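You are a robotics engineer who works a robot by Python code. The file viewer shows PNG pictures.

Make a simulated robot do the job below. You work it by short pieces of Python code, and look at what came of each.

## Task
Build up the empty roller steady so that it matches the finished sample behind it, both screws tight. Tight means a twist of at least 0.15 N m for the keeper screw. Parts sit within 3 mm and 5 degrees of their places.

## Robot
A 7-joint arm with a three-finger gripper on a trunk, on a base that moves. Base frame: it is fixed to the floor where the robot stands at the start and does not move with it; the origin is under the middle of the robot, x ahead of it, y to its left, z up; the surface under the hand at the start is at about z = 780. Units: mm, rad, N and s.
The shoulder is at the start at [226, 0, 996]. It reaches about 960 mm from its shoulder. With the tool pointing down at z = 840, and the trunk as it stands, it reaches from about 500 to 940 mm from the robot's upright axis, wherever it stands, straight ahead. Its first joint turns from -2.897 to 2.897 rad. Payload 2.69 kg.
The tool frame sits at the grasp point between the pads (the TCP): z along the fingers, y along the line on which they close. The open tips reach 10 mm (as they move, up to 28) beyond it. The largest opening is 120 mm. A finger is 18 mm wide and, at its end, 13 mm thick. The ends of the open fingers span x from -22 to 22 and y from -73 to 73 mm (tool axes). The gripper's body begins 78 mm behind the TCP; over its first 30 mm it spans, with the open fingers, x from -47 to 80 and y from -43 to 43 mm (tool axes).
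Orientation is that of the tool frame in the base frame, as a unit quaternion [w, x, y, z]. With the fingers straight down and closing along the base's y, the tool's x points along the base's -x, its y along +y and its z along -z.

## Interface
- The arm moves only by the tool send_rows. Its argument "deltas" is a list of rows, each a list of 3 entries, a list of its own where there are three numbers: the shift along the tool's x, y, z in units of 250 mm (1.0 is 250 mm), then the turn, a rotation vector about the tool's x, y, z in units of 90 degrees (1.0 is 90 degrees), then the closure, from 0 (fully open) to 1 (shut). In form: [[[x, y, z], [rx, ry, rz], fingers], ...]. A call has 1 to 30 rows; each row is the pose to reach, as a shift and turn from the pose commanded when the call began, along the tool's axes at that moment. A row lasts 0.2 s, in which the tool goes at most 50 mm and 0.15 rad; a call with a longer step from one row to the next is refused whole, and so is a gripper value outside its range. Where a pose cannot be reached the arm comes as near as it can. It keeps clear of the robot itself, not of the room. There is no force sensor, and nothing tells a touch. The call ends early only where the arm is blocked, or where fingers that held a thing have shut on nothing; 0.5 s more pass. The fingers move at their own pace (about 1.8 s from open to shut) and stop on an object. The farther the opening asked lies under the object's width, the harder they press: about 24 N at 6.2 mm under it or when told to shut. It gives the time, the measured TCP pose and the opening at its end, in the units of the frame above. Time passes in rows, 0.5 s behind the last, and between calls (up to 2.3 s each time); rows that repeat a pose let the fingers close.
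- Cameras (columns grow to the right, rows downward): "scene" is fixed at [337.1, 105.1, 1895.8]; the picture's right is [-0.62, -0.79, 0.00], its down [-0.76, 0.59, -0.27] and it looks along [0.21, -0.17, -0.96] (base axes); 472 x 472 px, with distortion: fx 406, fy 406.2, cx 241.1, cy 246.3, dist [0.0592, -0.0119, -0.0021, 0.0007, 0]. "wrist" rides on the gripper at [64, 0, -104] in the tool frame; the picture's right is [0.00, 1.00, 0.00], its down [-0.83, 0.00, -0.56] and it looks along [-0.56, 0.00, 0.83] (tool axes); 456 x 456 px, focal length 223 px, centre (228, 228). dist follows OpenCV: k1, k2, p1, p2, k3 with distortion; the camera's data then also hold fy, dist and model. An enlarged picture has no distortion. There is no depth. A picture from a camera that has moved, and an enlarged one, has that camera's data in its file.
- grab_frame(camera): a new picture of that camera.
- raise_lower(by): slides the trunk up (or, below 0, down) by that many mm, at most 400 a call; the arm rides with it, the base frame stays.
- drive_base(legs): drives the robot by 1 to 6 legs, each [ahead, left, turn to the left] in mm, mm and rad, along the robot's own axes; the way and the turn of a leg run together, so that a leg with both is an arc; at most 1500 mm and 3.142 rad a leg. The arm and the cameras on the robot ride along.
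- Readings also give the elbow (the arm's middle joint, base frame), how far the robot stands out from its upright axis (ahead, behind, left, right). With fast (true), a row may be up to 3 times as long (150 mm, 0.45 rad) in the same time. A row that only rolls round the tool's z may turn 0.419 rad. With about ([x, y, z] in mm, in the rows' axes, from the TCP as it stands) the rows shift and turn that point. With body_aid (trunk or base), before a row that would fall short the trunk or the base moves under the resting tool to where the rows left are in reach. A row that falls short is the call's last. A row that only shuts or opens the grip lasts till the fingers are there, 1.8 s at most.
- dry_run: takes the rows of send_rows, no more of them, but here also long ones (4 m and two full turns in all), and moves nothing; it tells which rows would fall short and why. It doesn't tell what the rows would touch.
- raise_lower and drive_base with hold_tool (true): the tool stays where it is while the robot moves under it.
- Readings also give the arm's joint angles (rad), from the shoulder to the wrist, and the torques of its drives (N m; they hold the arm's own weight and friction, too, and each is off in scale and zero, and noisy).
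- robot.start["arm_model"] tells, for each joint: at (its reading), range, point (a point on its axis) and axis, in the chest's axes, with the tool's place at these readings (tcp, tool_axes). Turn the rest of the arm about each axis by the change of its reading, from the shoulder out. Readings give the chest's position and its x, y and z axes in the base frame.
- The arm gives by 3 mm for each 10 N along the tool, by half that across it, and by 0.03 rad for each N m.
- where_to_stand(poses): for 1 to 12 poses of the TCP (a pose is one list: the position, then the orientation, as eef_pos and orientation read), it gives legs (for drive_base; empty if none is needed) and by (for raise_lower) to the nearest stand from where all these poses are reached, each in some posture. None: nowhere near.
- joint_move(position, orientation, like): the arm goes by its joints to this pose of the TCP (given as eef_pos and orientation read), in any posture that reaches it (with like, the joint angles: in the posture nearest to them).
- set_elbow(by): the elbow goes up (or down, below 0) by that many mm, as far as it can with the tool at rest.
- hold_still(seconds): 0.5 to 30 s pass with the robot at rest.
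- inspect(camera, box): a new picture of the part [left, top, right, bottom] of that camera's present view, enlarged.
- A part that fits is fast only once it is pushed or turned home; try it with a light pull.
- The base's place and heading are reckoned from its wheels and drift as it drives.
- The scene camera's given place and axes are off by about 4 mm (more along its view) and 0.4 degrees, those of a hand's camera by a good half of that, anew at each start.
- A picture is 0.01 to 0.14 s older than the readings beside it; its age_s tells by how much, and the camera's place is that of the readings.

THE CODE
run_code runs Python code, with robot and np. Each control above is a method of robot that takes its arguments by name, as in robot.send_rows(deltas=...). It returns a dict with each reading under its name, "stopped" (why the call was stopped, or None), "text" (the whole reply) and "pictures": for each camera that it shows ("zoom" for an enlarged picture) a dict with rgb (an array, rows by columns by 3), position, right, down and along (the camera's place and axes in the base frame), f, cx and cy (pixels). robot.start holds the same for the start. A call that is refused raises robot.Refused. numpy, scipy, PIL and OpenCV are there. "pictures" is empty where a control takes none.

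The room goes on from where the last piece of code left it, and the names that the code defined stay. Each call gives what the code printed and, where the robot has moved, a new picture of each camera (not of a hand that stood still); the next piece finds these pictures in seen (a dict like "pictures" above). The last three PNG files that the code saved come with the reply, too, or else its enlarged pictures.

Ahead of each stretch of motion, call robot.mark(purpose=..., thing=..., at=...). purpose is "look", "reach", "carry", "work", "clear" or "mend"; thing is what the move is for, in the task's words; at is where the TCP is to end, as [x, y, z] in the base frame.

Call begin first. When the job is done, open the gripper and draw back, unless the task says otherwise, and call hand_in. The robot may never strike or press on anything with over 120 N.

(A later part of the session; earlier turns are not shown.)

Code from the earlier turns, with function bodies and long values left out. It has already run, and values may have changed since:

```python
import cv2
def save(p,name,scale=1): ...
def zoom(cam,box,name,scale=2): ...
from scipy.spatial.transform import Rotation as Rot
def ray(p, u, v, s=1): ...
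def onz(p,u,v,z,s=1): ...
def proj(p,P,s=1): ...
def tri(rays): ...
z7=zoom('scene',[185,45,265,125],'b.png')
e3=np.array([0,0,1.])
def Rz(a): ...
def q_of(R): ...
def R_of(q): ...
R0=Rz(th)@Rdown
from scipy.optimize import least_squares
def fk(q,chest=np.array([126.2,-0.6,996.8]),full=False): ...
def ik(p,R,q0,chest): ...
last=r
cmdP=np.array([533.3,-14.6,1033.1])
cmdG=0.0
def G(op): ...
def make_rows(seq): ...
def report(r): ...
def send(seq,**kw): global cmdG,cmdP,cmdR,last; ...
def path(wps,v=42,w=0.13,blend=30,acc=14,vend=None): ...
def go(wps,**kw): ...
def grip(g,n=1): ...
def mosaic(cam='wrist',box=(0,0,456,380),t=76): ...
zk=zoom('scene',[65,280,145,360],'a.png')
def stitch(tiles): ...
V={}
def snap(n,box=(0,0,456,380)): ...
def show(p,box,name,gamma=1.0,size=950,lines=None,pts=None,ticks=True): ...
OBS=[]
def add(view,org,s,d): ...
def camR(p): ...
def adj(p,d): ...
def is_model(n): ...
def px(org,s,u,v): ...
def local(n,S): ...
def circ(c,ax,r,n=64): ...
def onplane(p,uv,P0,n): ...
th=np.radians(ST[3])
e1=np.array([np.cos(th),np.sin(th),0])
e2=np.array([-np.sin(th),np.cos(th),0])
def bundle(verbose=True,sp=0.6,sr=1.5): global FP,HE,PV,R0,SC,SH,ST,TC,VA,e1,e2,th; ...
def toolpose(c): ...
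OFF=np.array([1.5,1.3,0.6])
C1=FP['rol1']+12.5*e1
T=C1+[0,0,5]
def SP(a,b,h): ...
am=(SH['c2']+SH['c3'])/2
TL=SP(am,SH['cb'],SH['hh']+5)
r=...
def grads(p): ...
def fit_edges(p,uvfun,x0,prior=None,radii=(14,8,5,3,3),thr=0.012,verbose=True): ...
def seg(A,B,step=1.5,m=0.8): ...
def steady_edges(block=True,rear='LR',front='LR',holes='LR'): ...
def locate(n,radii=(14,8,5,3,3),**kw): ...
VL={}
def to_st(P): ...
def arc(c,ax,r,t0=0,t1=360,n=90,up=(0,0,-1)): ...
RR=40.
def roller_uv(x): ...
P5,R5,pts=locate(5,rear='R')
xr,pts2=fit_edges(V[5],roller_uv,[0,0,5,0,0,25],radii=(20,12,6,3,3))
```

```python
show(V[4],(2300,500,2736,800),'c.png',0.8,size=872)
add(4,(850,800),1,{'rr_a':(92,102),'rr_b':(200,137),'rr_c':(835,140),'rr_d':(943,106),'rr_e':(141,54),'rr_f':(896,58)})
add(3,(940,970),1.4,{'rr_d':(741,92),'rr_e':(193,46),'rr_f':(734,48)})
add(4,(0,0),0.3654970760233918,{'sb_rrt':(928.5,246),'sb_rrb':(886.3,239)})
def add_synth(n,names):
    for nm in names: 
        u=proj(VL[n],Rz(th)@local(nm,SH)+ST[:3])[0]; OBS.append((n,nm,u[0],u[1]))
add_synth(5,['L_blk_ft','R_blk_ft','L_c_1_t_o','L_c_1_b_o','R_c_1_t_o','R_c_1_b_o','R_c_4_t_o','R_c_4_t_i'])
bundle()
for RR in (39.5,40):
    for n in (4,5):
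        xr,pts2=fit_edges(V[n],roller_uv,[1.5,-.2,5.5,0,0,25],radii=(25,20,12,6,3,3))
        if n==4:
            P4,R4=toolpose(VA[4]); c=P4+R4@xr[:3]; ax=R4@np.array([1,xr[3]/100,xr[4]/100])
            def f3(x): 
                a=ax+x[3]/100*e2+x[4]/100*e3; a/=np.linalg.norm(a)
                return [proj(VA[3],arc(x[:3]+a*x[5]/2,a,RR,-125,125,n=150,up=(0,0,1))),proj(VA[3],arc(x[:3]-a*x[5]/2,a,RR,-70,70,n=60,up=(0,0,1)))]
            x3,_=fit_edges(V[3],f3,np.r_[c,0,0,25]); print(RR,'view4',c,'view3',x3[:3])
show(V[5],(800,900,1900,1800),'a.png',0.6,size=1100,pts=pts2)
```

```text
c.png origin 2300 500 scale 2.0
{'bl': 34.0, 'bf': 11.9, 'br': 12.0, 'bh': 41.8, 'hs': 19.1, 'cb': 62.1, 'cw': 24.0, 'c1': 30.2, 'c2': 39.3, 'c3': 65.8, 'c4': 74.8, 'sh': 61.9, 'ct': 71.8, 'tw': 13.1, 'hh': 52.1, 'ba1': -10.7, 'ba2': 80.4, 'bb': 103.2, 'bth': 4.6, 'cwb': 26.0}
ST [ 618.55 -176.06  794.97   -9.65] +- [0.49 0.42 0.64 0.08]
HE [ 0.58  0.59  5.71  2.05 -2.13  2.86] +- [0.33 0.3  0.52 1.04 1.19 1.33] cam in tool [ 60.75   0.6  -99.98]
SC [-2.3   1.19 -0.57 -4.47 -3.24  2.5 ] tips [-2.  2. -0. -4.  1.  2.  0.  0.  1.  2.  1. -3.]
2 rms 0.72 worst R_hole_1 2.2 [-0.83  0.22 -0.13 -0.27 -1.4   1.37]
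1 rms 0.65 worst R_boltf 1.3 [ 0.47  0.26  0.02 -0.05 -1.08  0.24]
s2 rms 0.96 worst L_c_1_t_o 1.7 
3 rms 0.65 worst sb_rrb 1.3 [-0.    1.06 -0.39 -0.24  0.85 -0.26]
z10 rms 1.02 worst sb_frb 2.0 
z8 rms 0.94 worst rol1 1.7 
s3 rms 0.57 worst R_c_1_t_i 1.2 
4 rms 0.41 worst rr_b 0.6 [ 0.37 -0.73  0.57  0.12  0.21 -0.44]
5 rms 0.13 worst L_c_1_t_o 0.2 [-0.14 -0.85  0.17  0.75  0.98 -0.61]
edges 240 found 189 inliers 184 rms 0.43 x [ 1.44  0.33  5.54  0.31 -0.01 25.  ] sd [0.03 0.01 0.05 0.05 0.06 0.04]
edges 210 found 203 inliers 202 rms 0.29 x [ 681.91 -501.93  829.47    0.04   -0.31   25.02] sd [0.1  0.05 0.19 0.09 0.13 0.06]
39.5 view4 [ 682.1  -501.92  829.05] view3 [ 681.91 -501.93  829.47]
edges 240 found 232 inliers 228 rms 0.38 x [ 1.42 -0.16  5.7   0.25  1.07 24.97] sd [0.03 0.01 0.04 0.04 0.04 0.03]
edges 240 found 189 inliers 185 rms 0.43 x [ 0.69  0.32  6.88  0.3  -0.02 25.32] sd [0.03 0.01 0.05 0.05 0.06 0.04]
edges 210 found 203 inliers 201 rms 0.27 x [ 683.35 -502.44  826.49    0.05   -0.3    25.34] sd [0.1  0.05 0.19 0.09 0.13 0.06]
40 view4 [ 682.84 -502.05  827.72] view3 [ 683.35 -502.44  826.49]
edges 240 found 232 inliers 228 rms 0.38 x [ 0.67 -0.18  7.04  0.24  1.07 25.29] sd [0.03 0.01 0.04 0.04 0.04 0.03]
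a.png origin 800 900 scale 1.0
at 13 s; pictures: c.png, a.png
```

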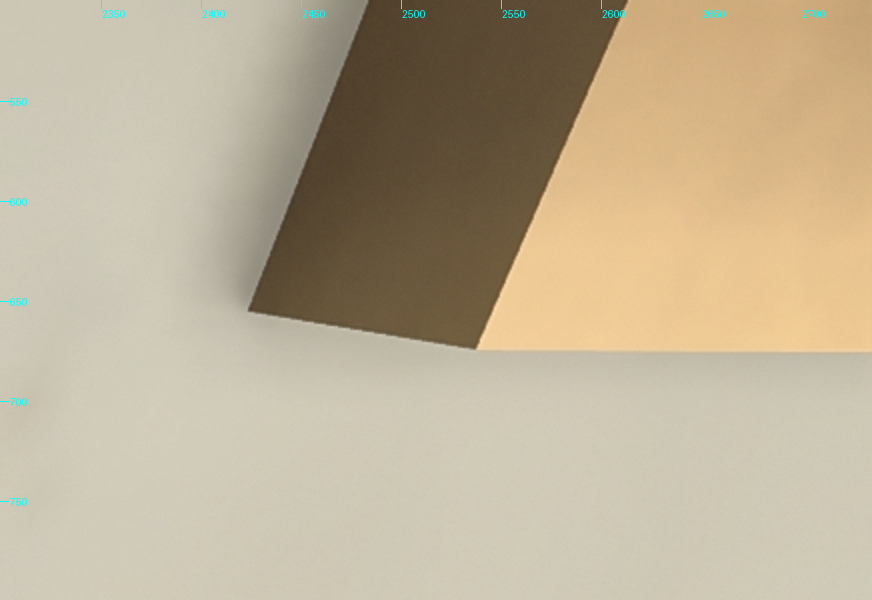

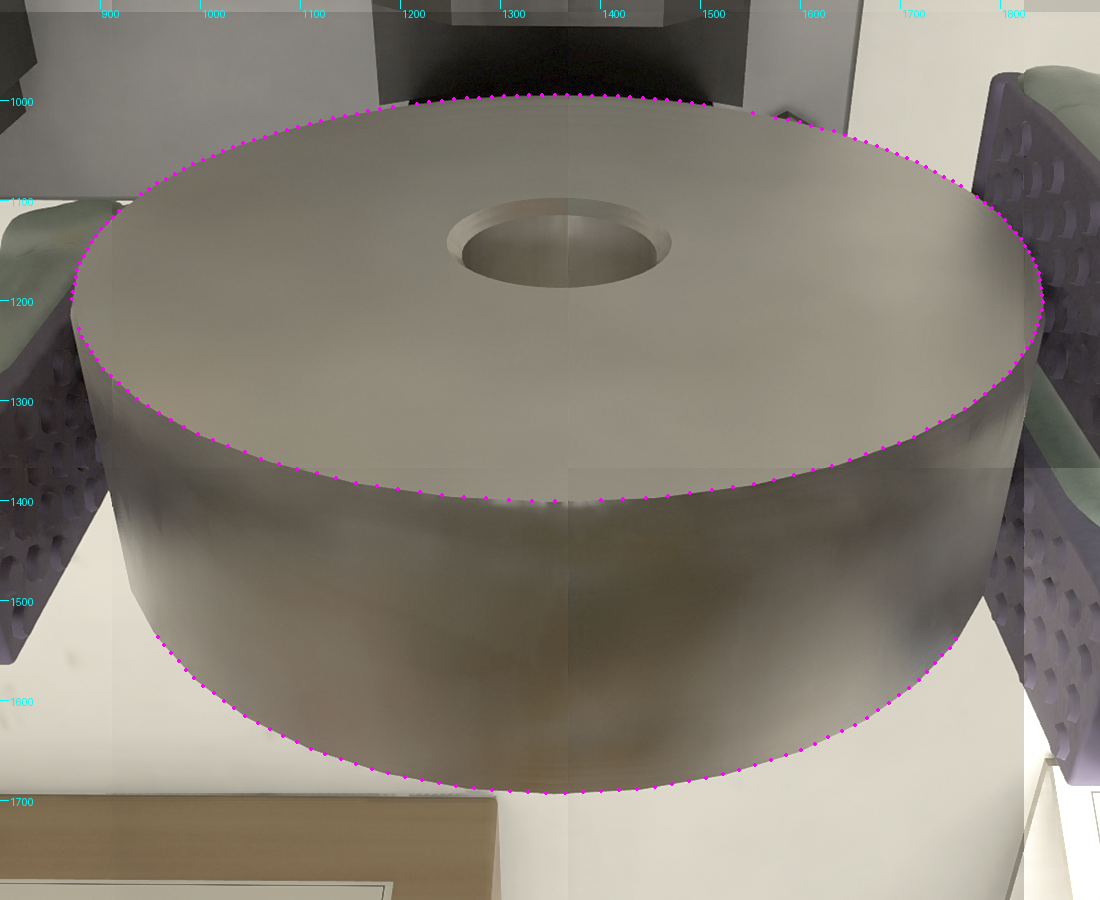

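```python
RR=39.6
OBS[:]=[o for o in OBS if not(o[0]==4 and o[1].startswith('sb_'))]
add(4,(2300,500),2,{'sb_rrt':(476,349),'sb_rrb':(247.5,310.5)})
bundle(False)
def roller_state(n,side,x0=(1.3,-.2,6,0,1,25),**kw):
    P,R,_=locate(n,**kw); xr,_=fit_edges(V[n],roller_uv,x0,radii=(25,20,12,6,3,3))
    c=to_st(P+R@xr[:3]); ax=-Rz(th).T@R@[1,xr[3]/100,xr[4]/100]
    print('roller centre',c,'axis',ax*100,'bottom a',c[0]+RR*ax[2],'want',am,side*SH['cb']); return c,ax
am=(SH['c2']+SH['c3'])/2
c,ax=roller_state(5,1,rear='R')
d=(am-c[0]-RR*ax[2]*0.7)*e1+(SH['cb']-c[1])*e2+(SH['ct']+RR+3-c[2])*e3
print(d)
r=go([(cmdP+d,R0,cmdG)],v=12,acc=8)
snap(6); c,ax=roller_state(6,1,rear='R')
```

```text
edges 546 found 526 inliers 505 rms 0.48 x [-0.21 -0.89  0.16  0.58  1.34 -0.62] sd [0.13 0.07 0.08 0.33 0.58 0.29]
tool seen [ 682.53 -122.88  934.98] minus cmd [ 0.8  -0.78  0.73] rot vs cmd mrad [-3.55  2.08  2.72]
edges 240 found 233 inliers 229 rms 0.37 x [ 1.28 -0.17  5.96  0.24  1.07 25.03] sd [0.03 0.01 0.04 0.04 0.04 0.03]
roller centre [ 52.87  62.96 134.09] axis [100.     0.08   0.92] bottom a 53.23241815181034 want 52.559525124891636 62.148897167339655
[ -0.69  -0.7  -19.64]
t 14.6 stop None pos [678.7, -122.6, 914.5] err [-2.34  0.2  -0.1 ] rot err mrad [-1.82  2.16  2.31] open 79.0
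  q [0.836, 1.915, -1.405, 1.894, -1.192, 1.614, -1.883] tau [-0.81, 18.55, 12.99, -3.45, 0.11, -0.1, -0.16]
edges 546 found 526 inliers 500 rms 0.52 x [ 1.05 -0.13  0.96  0.68  0.08 -0.98] sd [0.1  0.06 0.07 0.32 0.52 0.25]
tool seen [ 680.77 -123.52  915.76] minus cmd [-0.27 -0.72  1.16] rot vs cmd mrad [-1.68  1.32  3.  ]
edges 240 found 236 inliers 232 rms 0.37 x [ 1.28 -0.17  5.95  0.23  1.08 25.02] sd [0.03 0.01 0.04 0.04 0.04 0.03]
roller centre [ 51.24  62.05 114.88] axis [100.     0.07   0.98] bottom a 51.626235617463834 want 52.559525124891636 62.148897167339655
at 15 s; pictures: scene, wrist, 201_zoom.png, 202_zoom.png, 203_zoom.png
```

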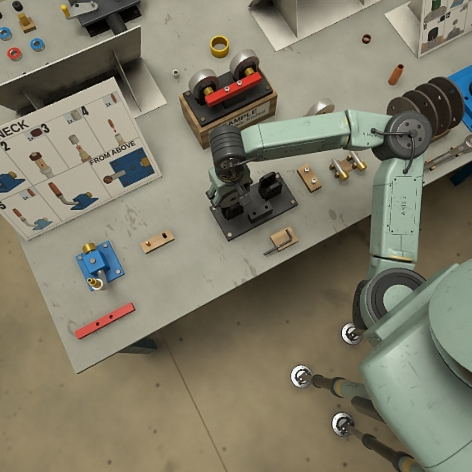

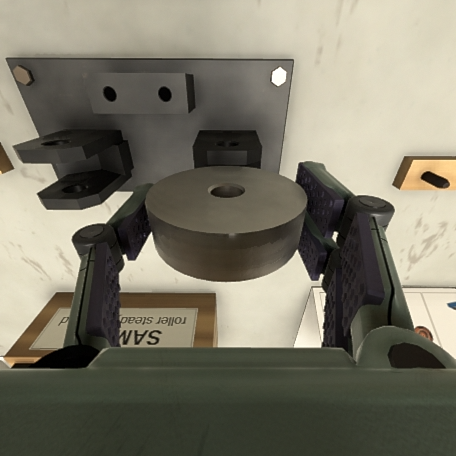

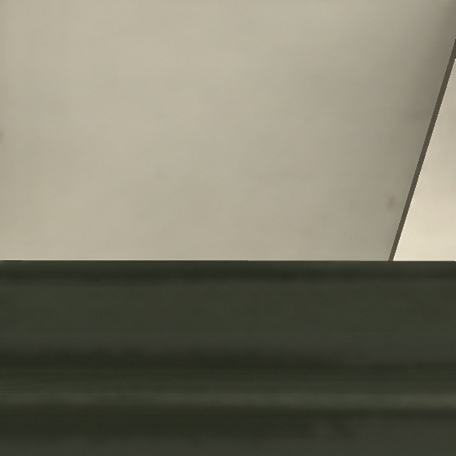

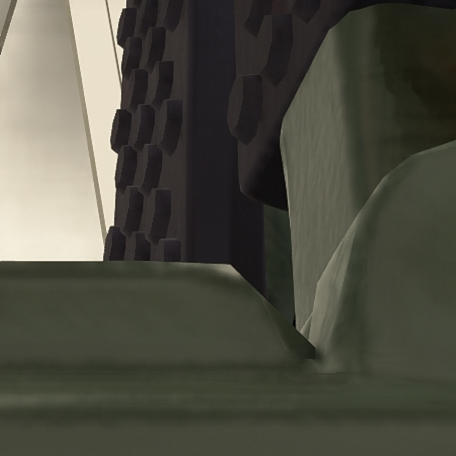

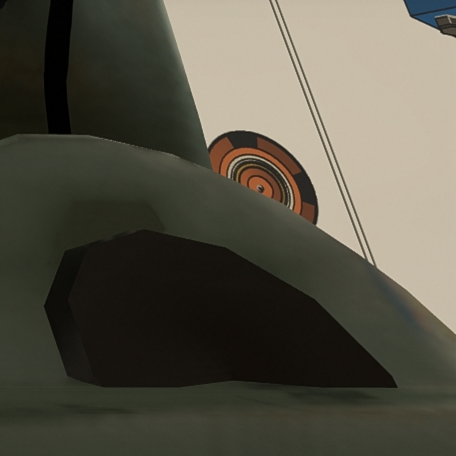

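```python
P=cmdP.copy()
r=send([(P+1.0*e1-1.0*e3,R0,cmdG),(P+1.1*e1-3.5*e3,R0,cmdG),(P+1.1*e1-8*e3,R0,cmdG)])
snap(7); c,ax=roller_state(7,1,rear='R')
show(V[7],(900,700,1800,1300),'a.png',0.6,size=700)
```

```text
t 15.6 stop None pos [680.6, -123.2, 906.2] err [-1.52 -0.22 -0.4 ] rot err mrad [-1.82  2.16  4.3 ] open 79.0
  q [0.836, 1.902, -1.417, 1.902, -1.206, 1.604, -1.881] tau [-0.18, 17.94, 13.21, -3.11, 0.03, -0.29, -0.18]
edges 546 found 526 inliers 512 rms 0.58 x [ 0.15 -0.78  0.06  1.3  -0.24  0.29] sd [0.09 0.06 0.06 0.32 0.47 0.23]
tool seen [ 681.17 -123.63  907.34] minus cmd [-0.95 -0.64  0.73] rot vs cmd mrad [-2.07  1.68  3.82]
edges 240 found 217 inliers 211 rms 0.38 x [ 1.29 -0.17  5.94  0.24  1.13 25.01] sd [0.03 0.01 0.05 0.04 0.05 0.04]
roller centre [ 51.65  62.   106.47] axis [100.     0.15   1.  ] bottom a 52.04301442883623 want 52.559525124891636 62.148897167339655
a.png origin 900 700 scale 0.7777777777777778
at 16 s; pictures: scene, wrist, a.png
```

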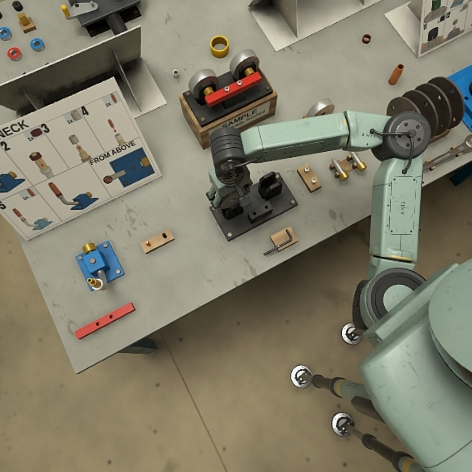

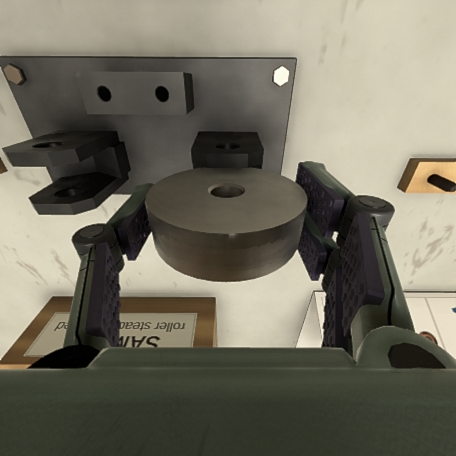

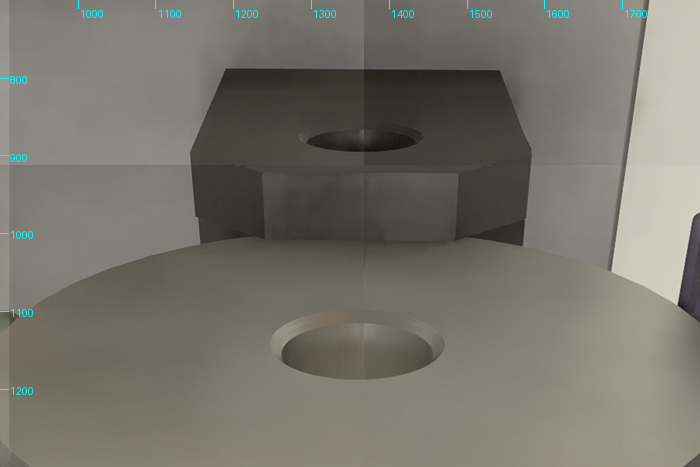

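```python
r=go([(cmdP+0.6*e1-12*e3,R0,cmdG),(cmdP+0.8*e1-(c[2]-50.8)*e3,R0,cmdG)],v=14,acc=7,vend=4)
snap(8); c,ax=roller_state(8,1,rear='R')
show(V[8],(900,700,1800,1400),'a.png',0.6,size=700)
```

```text
t 17.2 stop None pos [681.8, -124.1, 851.2] err [-1.11 -0.98  0.27] rot err mrad [-1.66  4.15  2.31] open 79.0
  q [0.831, 1.838, -1.51, 1.948, -1.299, 1.531, -1.861] tau [0.14, 18.28, 13.33, -2.58, -0.17, -0.26, -0.22]
edges 546 found 360 inliers 314 rms 0.52 x [ 1.03 -1.02  0.04 -0.86 -0.08  0.74] sd [0.06 0.03 0.04 0.31 0.48 0.22]
tool seen [ 682.46 -123.94  852.35] minus cmd [-0.45 -0.82  1.42] rot vs cmd mrad [-1.81  0.98  3.22]
edges 240 found 186 inliers 184 rms 0.44 x [ 1.26 -0.15  5.99  0.25  0.81 25.03] sd [0.03 0.01 0.05 0.05 0.06 0.04]
roller centre [53.   61.93 51.43] axis [100.     0.07   0.74] bottom a 53.29862239362151 want 52.559525124891636 62.148897167339655
a.png origin 900 700 scale 0.7777777777777778
at 17 s; pictures: scene, wrist, a.png
```

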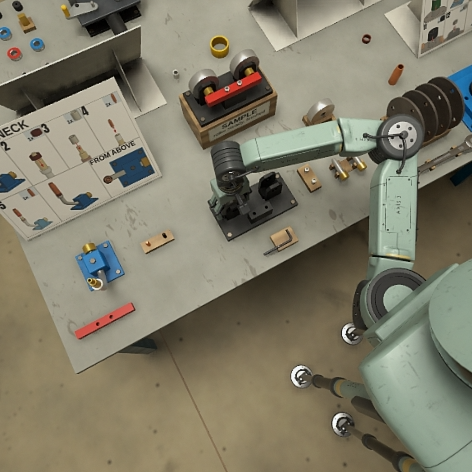

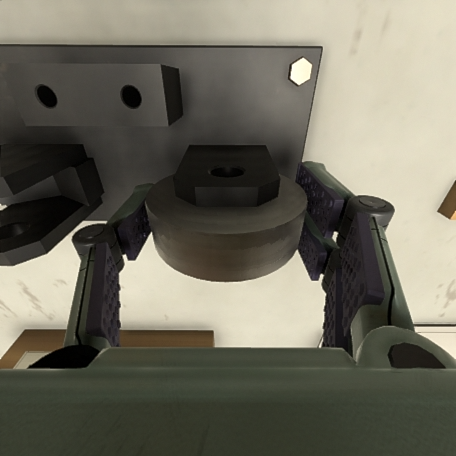

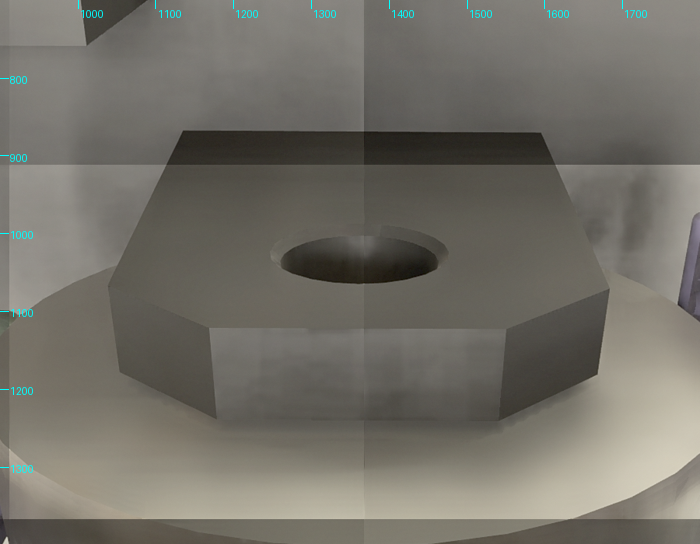

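```python
def f3(x): 
    a=-e1+x[3]/100*e2+x[4]/100*e3; a/=np.linalg.norm(a)
    return [proj(VA[3],arc(x[:3]+a*x[5]/2,a,RR,-125,125,n=150,up=(0,0,1))),proj(VA[3],arc(x[:3]-a*x[5]/2,a,RR,-70,70,n=60,up=(0,0,1)))]
x3,_=fit_edges(V[3],f3,np.r_[FP['rol2']+12.5*e1,0,0,25])
T=x3[:3].copy(); T[2]=835
OFF=np.array([1.0,1.0,-0.3])
wps=[(cmdP+[0,0,80],R0,G(102)),(T+OFF+[0,0,85],R0,G(102)),(T+OFF,R0,G(100))]
sq=path(wps,blend=28,vend=9); print(len(sq)); dr=robot.dry_run(deltas=make_rows(sq)); print(dr['text'])
```

```text
edges 210 found 207 inliers 207 rms 0.26 x [ 751.29 -513.85  828.95    0.02   -0.48   25.08] sd [0.16 0.06 0.2  0.14 0.2  0.09]
17
every row is in reach
at 17 s; pictures: scene, wrist
```

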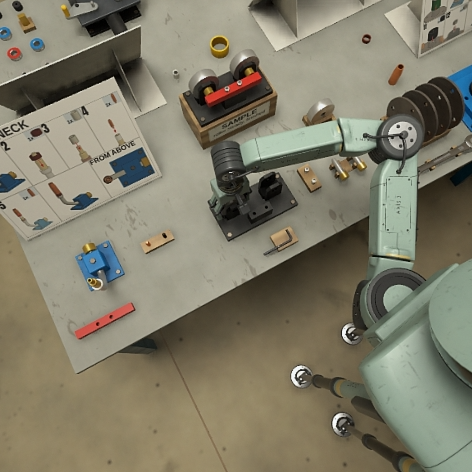

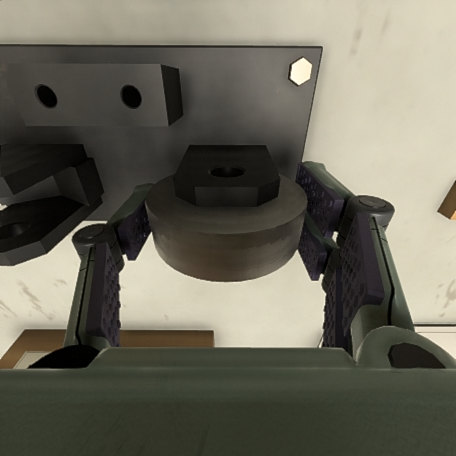

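```python
robot.mark(purpose='clear',thing='roller',at=cmdP.tolist())
r=grip(G(100))
robot.mark(purpose='reach',thing='second roller',at=T.tolist())
wps=[(cmdP+[0,0,80],R0,G(100)),(T+OFF+[0,0,85],R0,G(100)),(T+OFF,R0,G(100))]
r=go(wps,blend=28,vend=9)
snap(9)
def roller_uv2(x):
    ax=np.array([1,x[3]/100,x[4]/100]); ax/=np.linalg.norm(ax)
    return [proj(TC,arc(x[:3]+ax*x[5]/2,ax,RR,-125,125,n=150)),proj(TC,arc(x[:3]-ax*x[5]/2,ax,RR,-55,55,n=60))]
xr,pts=fit_edges(V[9],roller_uv2,[0.5,0,6,0,0,25],radii=(30,20,12,6,3,3))
show(V[9],(600,700,2100,1800),'a.png',0.7,size=800,pts=pts)
```

```text
t 18.6 stop None pos [681.8, -124.2, 851.0] err [-1.11 -1.08  0.07] rot err mrad [-1.66  4.15  2.31] open 100.0
  q [0.829, 1.836, -1.511, 1.946, -1.3, 1.531, -1.861] tau [-0.58, 15.83, 9.89, -1.43, 0.01, -0.29, -0.17]
t 22.4 stop None pos [751.1, -510.7, 833.1] err [-1.19  2.15 -1.6 ] rot err mrad [ 0.17  1.99 -3.83] open 100.0
  q [1.213, 1.686, -1.522, 1.335, -1.47, 1.646, -2.845] tau [-0.04, 22.33, 10.28, 0.16, 0.15, -0.27, -0.21]
edges 210 found 206 inliers 203 rms 0.38 x [ 1.19 -0.73  6.   -0.39 -0.02 25.02] sd [0.03 0.01 0.04 0.04 0.06 0.04]
a.png origin 600 700 scale 0.5333333333333333
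at 22 s; pictures: scene, wrist, a.png
```

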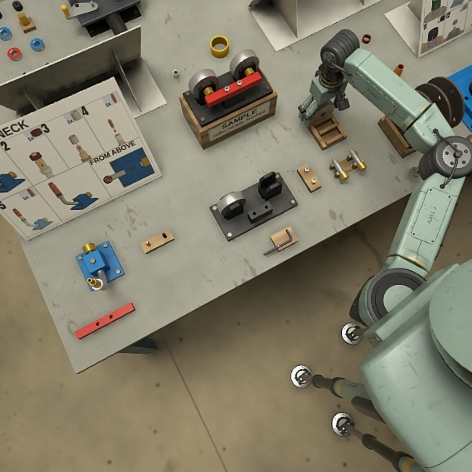

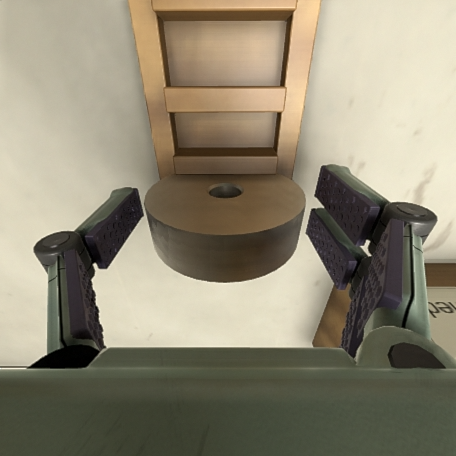

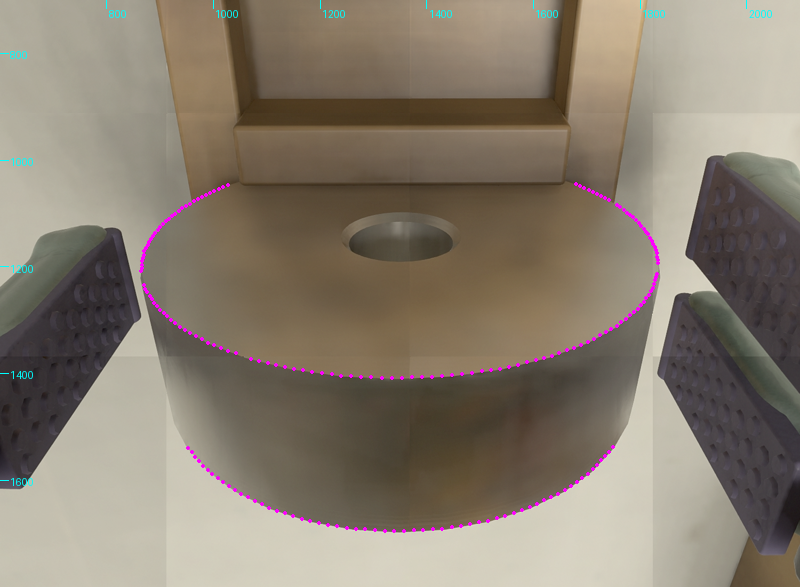

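```python
r=grip(G(70))
TR=SP(am+1.0,-SH['cb'],SH['hh']+5)
if 74<r['opening']<82:
    robot.mark(purpose='carry',thing='second roller',at=TR.tolist())
    A=SP(am+1.3,-SH['cb']+0.5,SH['ct']+RR+6+4)
    r=go([(cmdP+[0,0,110],R0,cmdG),(A+[0,0,28],R0,cmdG),(A,R0,cmdG)],v=40,blend=[50,20],acc=12,vend=7)
    snap(10); c,ax=roller_state(10,-1,rear='')
    show(V[10],(600,300,2736,1800),'a.png',0.6,size=800)
```

```text
t 23.4 stop None pos [751.0, -511.1, 833.4] err [-1.29  1.75 -1.3 ] rot err mrad [-1.83  2.16 -3.83] open 79.2
  q [1.213, 1.686, -1.522, 1.335, -1.47, 1.646, -2.845] tau [-0.96, 21.58, 10.2, 0.09, 0.34, -0.27, -0.2]
t 26.8 stop None pos [660.3, -245.0, 914.9] err [-1.02  0.87 -1.48] rot err mrad [ 0.17  1.99 -3.83] open 79.2
  q [1.154, 1.885, -1.354, 1.974, -1.197, 1.639, -2.105] tau [-0.63, 16.83, 12.67, -3.47, 0.1, -0.31, -0.15]
edges 456 found 439 inliers 411 rms 0.51 x [ 0.94 -0.19  0.09  1.93 -0.19 -0.21] sd [0.11 0.06 0.07 0.33 0.55 0.26]
tool seen [ 661.34 -245.99  916.37] minus cmd [ 0.02 -0.13 -0.01] rot vs cmd mrad [-2.12 -0.29 -3.53]
edges 240 found 237 inliers 237 rms 0.4 x [ 1.03 -0.17  6.35 -0.34 -0.32 25.03] sd [0.03 0.01 0.04 0.04 0.04 0.03]
roller centre [ 52.87 -61.95 115.08] axis [100.    -0.01  -0.26] bottom a 52.768005124577215 want 52.559525124891636 -62.148897167339655
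a.png origin 600 300 scale 0.37453183520599254
at 27 s; pictures: scene, wrist, a.png
```

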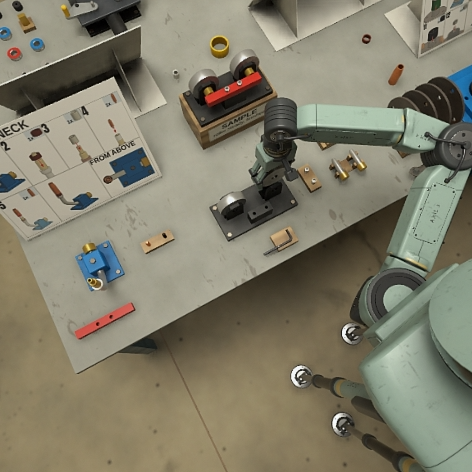

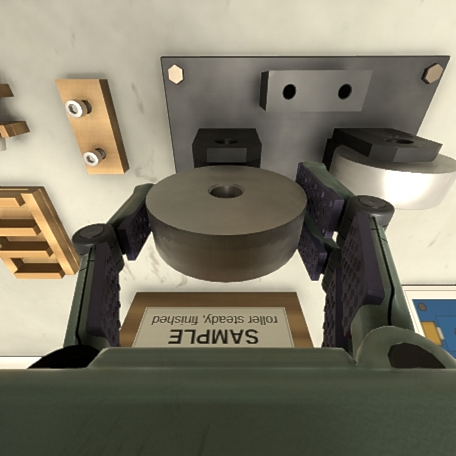

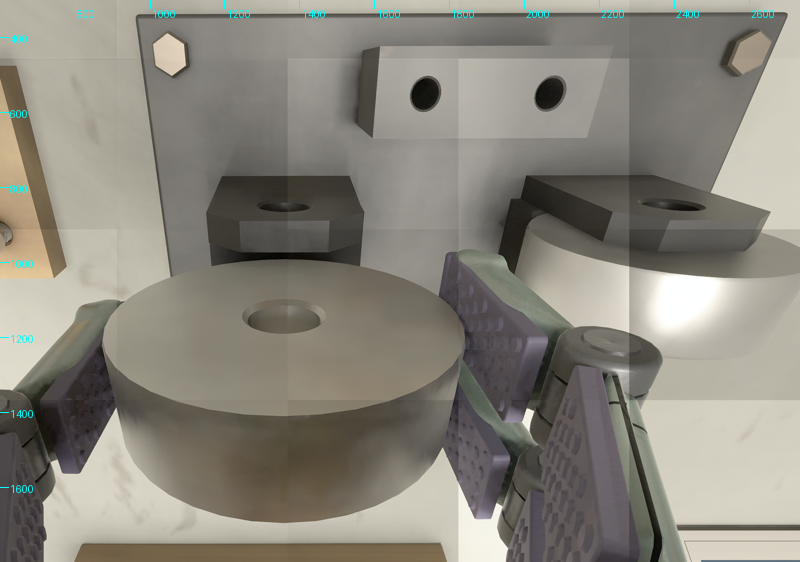

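```python
P=cmdP.copy(); h0=c[2]
r=send([(P-4*e3,R0,cmdG),(P-9*e3,R0,cmdG)])
snap(11); c,ax=roller_state(11,-1,rear='')
if c[2]<h0-7.5:
    r=go([(cmdP+(am-c[0])*e1*0.5-(c[2]-50.8)*e3,R0,cmdG)],v=14,acc=7,vend=4)
    snap(12); c,ax=roller_state(12,-1,rear='')
    show(V[12],(600,300,2736,1800),'a.png',0.6,size=800)
```

```text
t 27.7 stop None pos [661.8, -244.4, 907.2] err [ 0.48  1.47 -0.18] rot err mrad [ 0.34  3.99 -5.83] open 79.2
  q [1.152, 1.874, -1.37, 1.981, -1.211, 1.628, -2.103] tau [-0.57, 17.86, 13.11, -3.7, -0.04, -0.24, -0.21]
edges 456 found 440 inliers 405 rms 0.48 x [-0.13 -0.    0.18 -0.46 -1.25  0.2 ] sd [0.1  0.05 0.07 0.31 0.54 0.25]
tool seen [ 661.93 -245.91  908.24] minus cmd [ 0.61 -0.04  0.87] rot vs cmd mrad [-1.4   1.81 -3.68]
edges 240 found 239 inliers 235 rms 0.4 x [ 1.04 -0.17  6.34 -0.35 -0.39 25.01] sd [0.03 0.01 0.04 0.04 0.04 0.03]
roller centre [ 53.42 -61.76 106.97] axis [100.    -0.02  -0.54] bottom a 53.20454043608835 want 52.559525124891636 -62.148897167339655
t 29.1 stop None pos [660.0, -245.3, 851.7] err [-0.89  0.49  0.49] rot err mrad [-1.83  2.16 -5.83] open 79.2
  q [1.152, 1.808, -1.468, 2.037, -1.312, 1.555, -2.077] tau [-0.22, 17.03, 12.9, -2.22, 0.24, -0.27, -0.22]
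edges 456 found 347 inliers 306 rms 0.53 x [ 0.14  0.19  0.63 -1.95 -3.29 -2.09] sd [0.06 0.04 0.04 0.33 0.5  0.24]
tool seen [ 661.04 -246.01  852.56] minus cmd [ 0.15 -0.22  1.36] rot vs cmd mrad [-3.31 -0.8  -3.86]
edges 240 found 187 inliers 182 rms 0.44 x [ 1.06 -0.18  6.33 -0.32  0.02 25.  ] sd [0.04 0.01 0.05 0.05 0.07 0.04]
roller centre [ 52.56 -62.03  51.3 ] axis [100.    -0.07   0.15] bottom a 52.62137439867201 want 52.559525124891636 -62.148897167339655
a.png origin 600 300 scale 0.37453183520599254
at 29 s; pictures: scene, wrist, a.png
```

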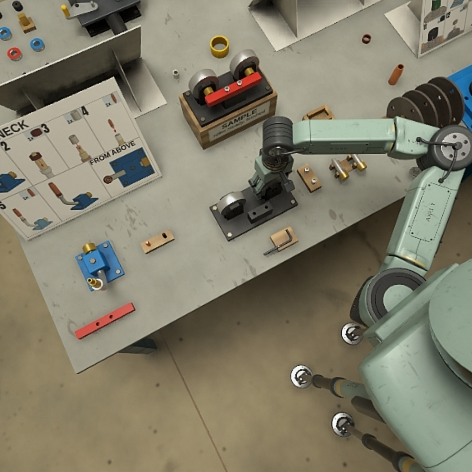

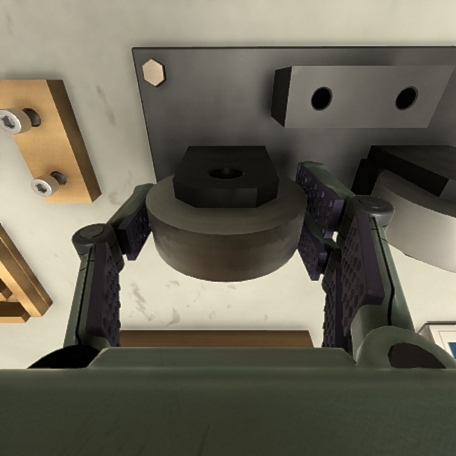

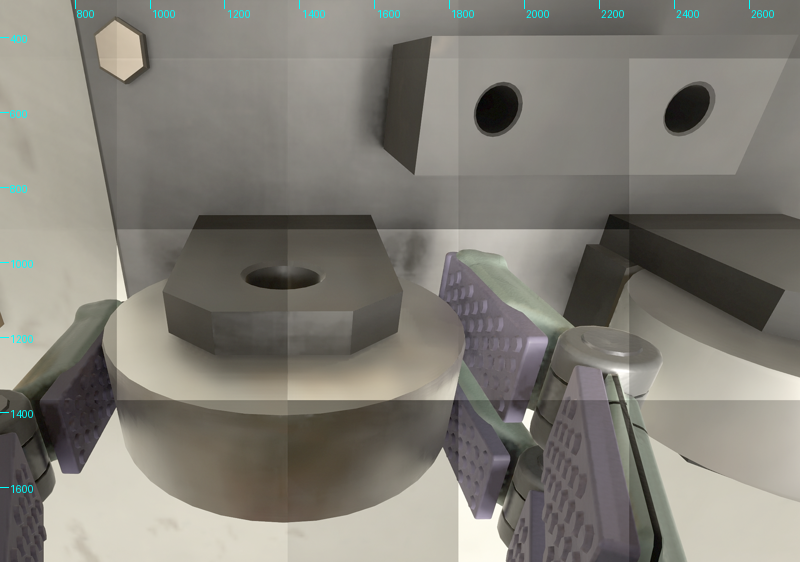

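```python
def sil(cam,A,B,rA,rB=None,n=20):
    """two silhouette lines of a (nearly) cylindrical piece"""
    rB=rA if rB is None else rB; A=np.array(A,float);B=np.array(B,float); L=np.linalg.norm(B-A); ax=(B-A)/L
    d=cam['position']-A; h=d@ax; d=d-ax*h; D=np.linalg.norm(d); u=d/D; w=np.cross(ax,u)
    cs=np.clip((rA+(rB-rA)*h/L)/D,-1,1); sn=np.sqrt(1-cs*cs); t=np.linspace(0.05,0.95,n)[:,None]
    return [A+(B-A)*t+(rA+(rB-rA)*t)*(cs*u+s*sn*w) for s in(1,-1)]
# rough points
tipL=tri([ray(VA[3],*px((960,200),1.4,716,840)),ray(VA[2],*px((0,780),1.2,328,480)),ray(VA[4],694/0.365497,106/0.365497)]); print(tipL)
endL=tri([ray(VA[3],*px((960,200),1.4,746,130)),ray(VA[2],*px((0,780),1.2,137,82))]); print(endL)
tipR=tri([ray(VA[3],*px((960,200),1.4,251,839)),ray(VA[4],398/0.365497,104/0.365497)]); print(tipR)
cz=tipL[0][2]
for n,uv in dict(hl=(634,143),hr=(856,143),sl=(631,330),sr=(844,330),kl=(666,335),kr=(808,335),tl=(658,768),tr=(783,768),el=(677,840),er=(755,840),Rhl=(78,141),Rhr=(302,141),Rsl=(99,328),Rsr=(312,328)).items():
    P=onz(VA[3],*px((960,200),1.4,*uv),cz)-tipL[0]; print(n,round(P@e1,1),round(P@e2,1))
# cheek hole size
for uv in((270,256),(449,257),(281,263),(439,263)):
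    print(to_st(onplane(VL[8],px((900,700),0.77778,*uv),SP(SH['c1'],0,0),e1)))
# sample: keeper and pin head places relative to its cheeks
V['z7']=z7; c7=adj(z7,SC)
sp={'L_c_1_t_o':(208,499),'L_c_1_t_i':(311,452),'L_c_2_t_o':(190,467),'L_c_2_t_i':(293,422),'R_c_1_t_i':(697,273),'R_c_1_t_o':(795,229),'R_c_2_t_i':(677,243),'R_c_2_t_o':(775,197),'L_c_1_b_o':(190,715),'L_blk_fb':(474,755),'R_blk_fb':(724,633),'L_boltf':(208,866),'L_boltr':(34,570)}
fs=lambda x:(proj(c7,np.array([Rz(x[3])@local(n,SH)+x[:3] for n in sp]),2)-np.array(list(sp.values()))).ravel()
ss=least_squares(fs,[920,-310,870,th]); XS=ss.x; print(XS,np.abs(ss.fun).max())
def to_sm(P): return Rz(XS[3]).T@(P-XS[:3])
f1=Rz(XS[3])[:,0]; f2=Rz(XS[3])[:,1]
print('screw tops',[to_sm(onplane(c7,px((0,0),2,*uv),XS[:3],f1)) for uv in((495,508),(644,439))])
print('keeper front',[to_sm(onplane(c7,px((0,0),2,*uv),XS[:3]-11*f1,f1)) for uv in((278,680),(286,728),(902,387),(899,438))])
print('keeper rear top',[to_sm(onplane(c7,px((0,0),2,*uv),XS[:3]+11*f1,f1)) for uv in((233,606),(856,315))])
ck=adj(zk,SC)
for z in(796,800): print(z,[onz(ck,*uv,z,2).round(1) for uv in((115,607),(154,696),(769,263),(808,347),(385,517),(541,435))])
print([onz(ck,*uv,780.5,2).round(1) for uv in((182,698),(828,356))])
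```

```text
(array([ 618.73, -451.1 ,  807.41]), [0.07709124226985944, 0.19847055240207434, 0.2727794007211515])
(array([ 548.34, -438.98,  806.78]), [0.24083633723608638, 0.2408363372359395])
(array([ 608.54, -510.09,  808.69]), [0.19862127126212448, 0.19862127126233917])
hl -70.5 -12.0
hr -70.5 12.0
sl -53.9 -12.0
sr -53.9 12.1
kl -53.4 -8.0
kr -53.5 8.0
tl -8.4 -7.7
tr -8.5 8.1
el 0.1 -5.0
er 0.0 5.1
Rhl -70.5 -72.1
Rhr -70.5 -47.9
Rsl -53.9 -72.1
Rsr -54.0 -48.0
[30.17 53.   53.34]
[30.17 71.39 53.37]
[30.17 54.27 55.4 ]
[30.17 70.26 55.16]
[ 902.36 -305.79  894.23   -0.17] 2.7193832656435006
screw tops [array([-0.  , 18.74, 68.03]), array([ -0.  , -19.37,  67.68])]
keeper front [array([-11.  ,  80.04,  60.47]), array([-11.  ,  79.66,  42.07]), array([-11.  , -80.39,  59.92]), array([-11.  , -80.5 ,  41.97])]
keeper rear top [array([11.  , 80.08, 60.27]), array([ 11.  , -80.66,  59.8 ])]
796 [array([667.6, 412.5, 796. ]), array([645.6, 416.1, 796. ]), array([640.7, 253.7, 796. ]), array([619.3, 257.5, 796. ]), array([646.8, 354. , 796. ]), array([640.4, 316.2, 796. ])]
800 [array([666.4, 411.4, 800. ]), array([644.4, 414.9, 800. ]), array([639.6, 253.2, 800. ]), array([618.3, 257. , 800. ]), array([645.7, 353.1, 800. ]), array([639.3, 315.5, 800. ])]
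[array([645.6, 415.7, 780.5]), array([618.7, 257.2, 780.5])]
at 29 s; pictures: none, as the robot has not moved
```

```python
HL=tipL[0]-63*e1; HL[2]=807.2; HR=HL-60*e2
psi=np.radians(33)
Rroll=Rot.from_rotvec(e1*psi).as_matrix()@R0
print(Rroll[:,2]@e2,Rroll[:,1])
ch=np.array(last['chest position']); q=np.array(last['joint angles']); print(ch, fk(q,ch)[0], last['eef_pos'])
for H in(HR,HL):
    for s in(20.5,70):
        print(ik(H-s*Rroll[:,2],Rroll,q,ch))
for b in(62,-62):
    print(ik(SP(-45,b,72),R0,q,ch))
Tg=HR-20.5*Rroll[:,2]
wps=[(cmdP+[0,0,78],R0,G(96)),(Tg-90*Rroll[:,2],Rroll,G(36)),(Tg-25*Rroll[:,2],Rroll,G(36))]
sq=path(wps,blend=28,vend=9); print(len(sq)); print(robot.dry_run(deltas=make_rows(sq))['text'])
for n in('pr_a','pr_b','pr_c','pr_d','pr_e'): print(n,Rz(th).T@(FP[n]-HL))
zz=zoom('scene',[320,60,470,210],'a.png',1.6)
```

```text
0.5446390350150271 [0.14 0.83 0.54]
[ 135.7 -199.3  995.7] [ 661.25 -244.21  851.5 ] [660.0, -245.3, 851.7]
(array([ 1.82,  1.4 , -1.35,  1.72, -1.13,  1.76, -2.99]), np.float64(0.0013098565466709415))
(array([ 1.79,  1.43, -1.25,  1.62, -1.1 ,  1.86, -3.  ]), np.float64(0.0014520599747127763))
(array([ 1.82,  1.39, -1.36,  1.88, -1.12,  1.68, -2.84]), np.float64(0.001165261644305981))
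(array([ 1.8 ,  1.42, -1.27,  1.79, -1.08,  1.78, -2.86]), np.float64(0.0011440685982736121))
(array([ 0.93,  1.91, -1.41,  2.24, -1.21,  1.48, -1.65]), np.float64(0.000708847750871621))
(array([ 1.32,  1.83, -1.34,  2.34, -1.22,  1.55, -1.92]), np.float64(0.0005048286042724639))
15
every row is in reach
pr_a [12.19 15.09 -1.54]
pr_b [21.81 15.06  0.36]
pr_c [42.14  9.05 -0.93]
pr_d [42.26 15.07 -1.56]
pr_e [51.77 14.92 -0.4 ]
at 29 s; pictures: scene, wrist, a.png
```

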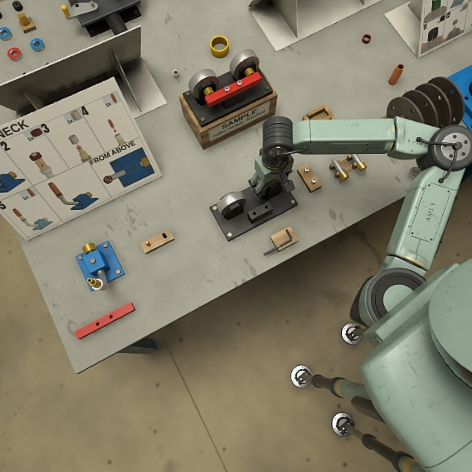

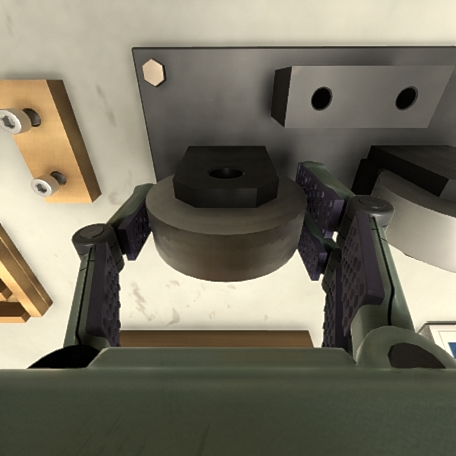

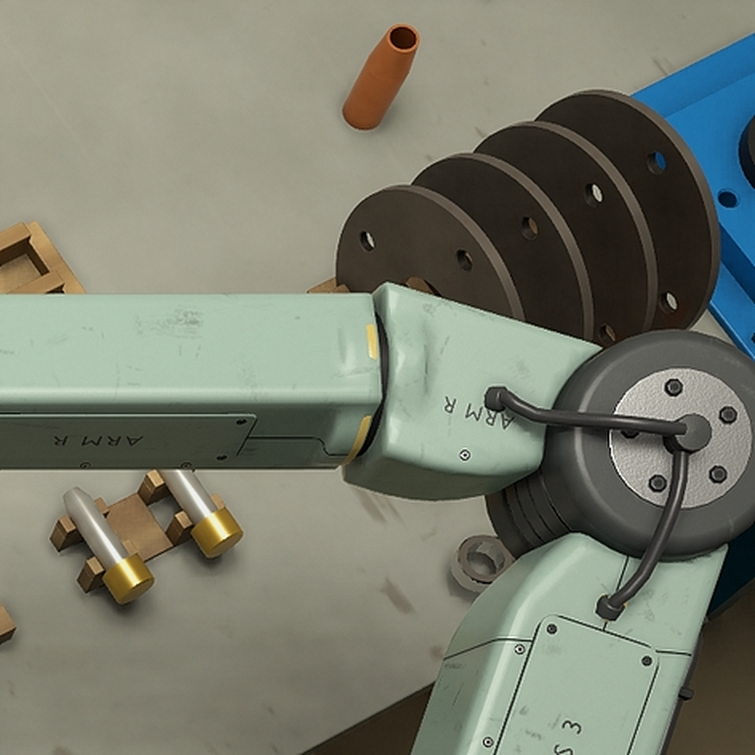

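```python
czz=adj(zz,SC)
Ph,e=tri([ray(VA[3],70/0.365497,398/0.365497),ray(czz,366,240,1.6)]); print(Ph,e,Rz(th).T@(Ph-HR))
for uv in((337,255),(365,198),(410,188),(470,222),(515,300)): print(Rz(th).T@(onplane(czz,px((0,0),1.6,*uv),Ph,e2)-HR))
qq,_=ik(Tg,Rroll,q,ch); print([ (Rz(th).T@(p-HR)).round() for p in fk(qq,ch,True)[2]])
```

```text
[ 616.63 -655.66  867.43] [0.7551541413592253, 0.7551541413590923] [  95.23 -142.02   60.23]
[ 107.41 -142.02   30.76]
[ 110.12 -142.02   81.73]
[  88.99 -142.02  117.01]
[  47.98 -142.02  138.84]
[   1.33 -142.02  130.34]
[array([-357.,  244.,  288.]), array([-357.,  244.,  188.]), array([-366.,  138.,  170.]), array([-352., -113.,  134.]), array([-238., -145.,  156.]), array([   0., -139.,  215.]), array([  -0., -101.,  156.])]
at 29 s; pictures: none, as the robot has not moved
```

```python
psi=np.radians(27); Rroll=Rot.from_rotvec(e1*psi).as_matrix()@R0
Tg=HR-21*Rroll[:,2]
robot.mark(purpose='clear',thing='second roller',at=cmdP.tolist())
r=grip(G(96))
robot.mark(purpose='reach',thing='pin',at=Tg.tolist())
wps=[(cmdP+[0,0,80],R0,G(96)),(Tg-85*Rroll[:,2],Rroll,G(36)),(Tg-22*Rroll[:,2],Rroll,G(36))]
r=go(wps,blend=25,vend=9)
snap(13)
show(V[13],(600,600,2200,2200),'a.png',0.7,size=1000)
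zz=zoom('scene',[320,90,440,210],'b.png',1.6)
```

```text
t 29.8 stop None pos [660.0, -245.3, 851.7] err [-0.89  0.49  0.49] rot err mrad [ 1.99 -0.17 -5.83] open 96.1
  q [1.152, 1.808, -1.47, 2.035, -1.314, 1.555, -2.079] tau [-0.49, 15.81, 9.57, -1.48, 0.1, -0.2, -0.21]
t 33.2 stop None pos [543.2, -516.8, 845.0] err [-0.09  2.13 -0.51] rot err mrad [ 0.82  1.27 -0.08] open 35.6
  q [1.806, 1.445, -1.312, 1.742, -1.175, 1.782, -2.95] tau [-0.46, 17.79, 10.0, 1.29, 0.77, -0.37, -0.23]
a.png origin 600 600 scale 0.625
at 33 s; pictures: scene, wrist, a.png, b.png
```

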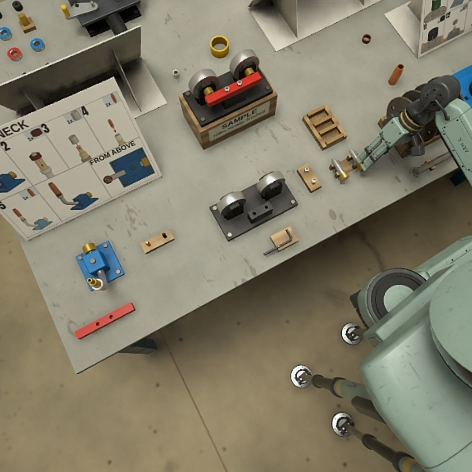

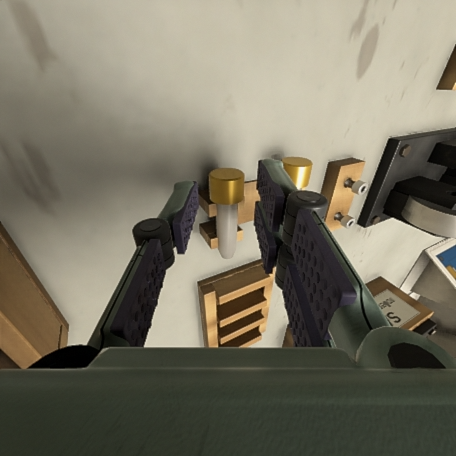

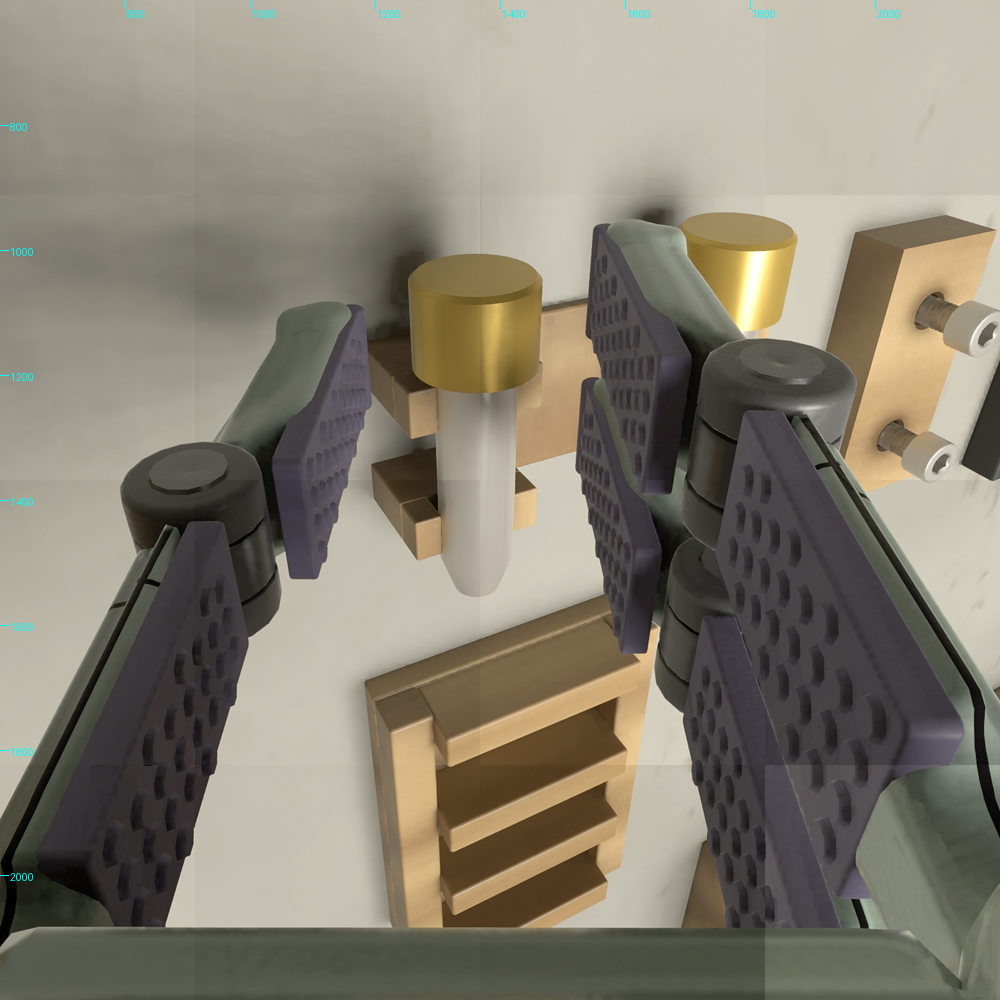

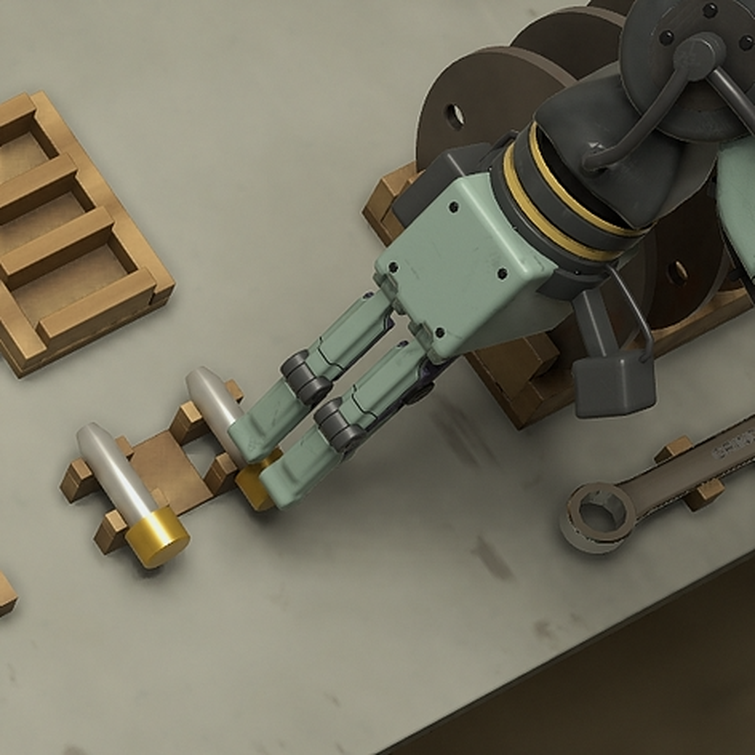

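```python
def pin_uv(x,cam=None):
    cam=cam or TC
    ax=np.array([-1,x[3]/100,x[4]/100]); ax/=np.linalg.norm(ax); H=x[:3]
    cs=[arc(H-9*ax,ax,10.8,n=60),arc(H+9*ax,ax,12,-65,65,n=30)]+sil(cam,H-7.5*ax,H+9*ax,12)+sil(cam,H+18*ax,H+54*ax,8,n=40)+sil(cam,H+55*ax,H+63*ax,7.9,5,n=8)+[arc(H+63*ax,ax,5,-50,50,n=10)]
    return [proj(cam,c) for c in cs]
xp,pts=fit_edges(V[13],pin_uv,[0,0,43,0,0],radii=(25,15,8,5,3,3))
show(V[13],(1050,900,1750,1600),'a.png',0.7,size=980,pts=pts)
def tipz(uv,x): return onplane(TC,uv,[x,0,0],np.array([1.,0,0]))
print(tipz(px((600,600),.625,594,225),22.3),tipz(px((600,600),.625,365,306),9))
print('check open',tipz((2082,1025),22.3),tipz((684,1168),9))
```

```text
edges 236 found 219 inliers 184 rms 0.54 x [ 0.09 -0.24 44.16  0.3   0.9 ] sd [0.07 0.02 0.15 0.07 0.15]
a.png origin 1050 900 scale 1.4
[22.3  18.18 28.75] [  9.   -18.03  29.06]
check open [22.3  61.15 10.62] [  9.   -60.96  10.4 ]
at 33 s; pictures: a.png
```

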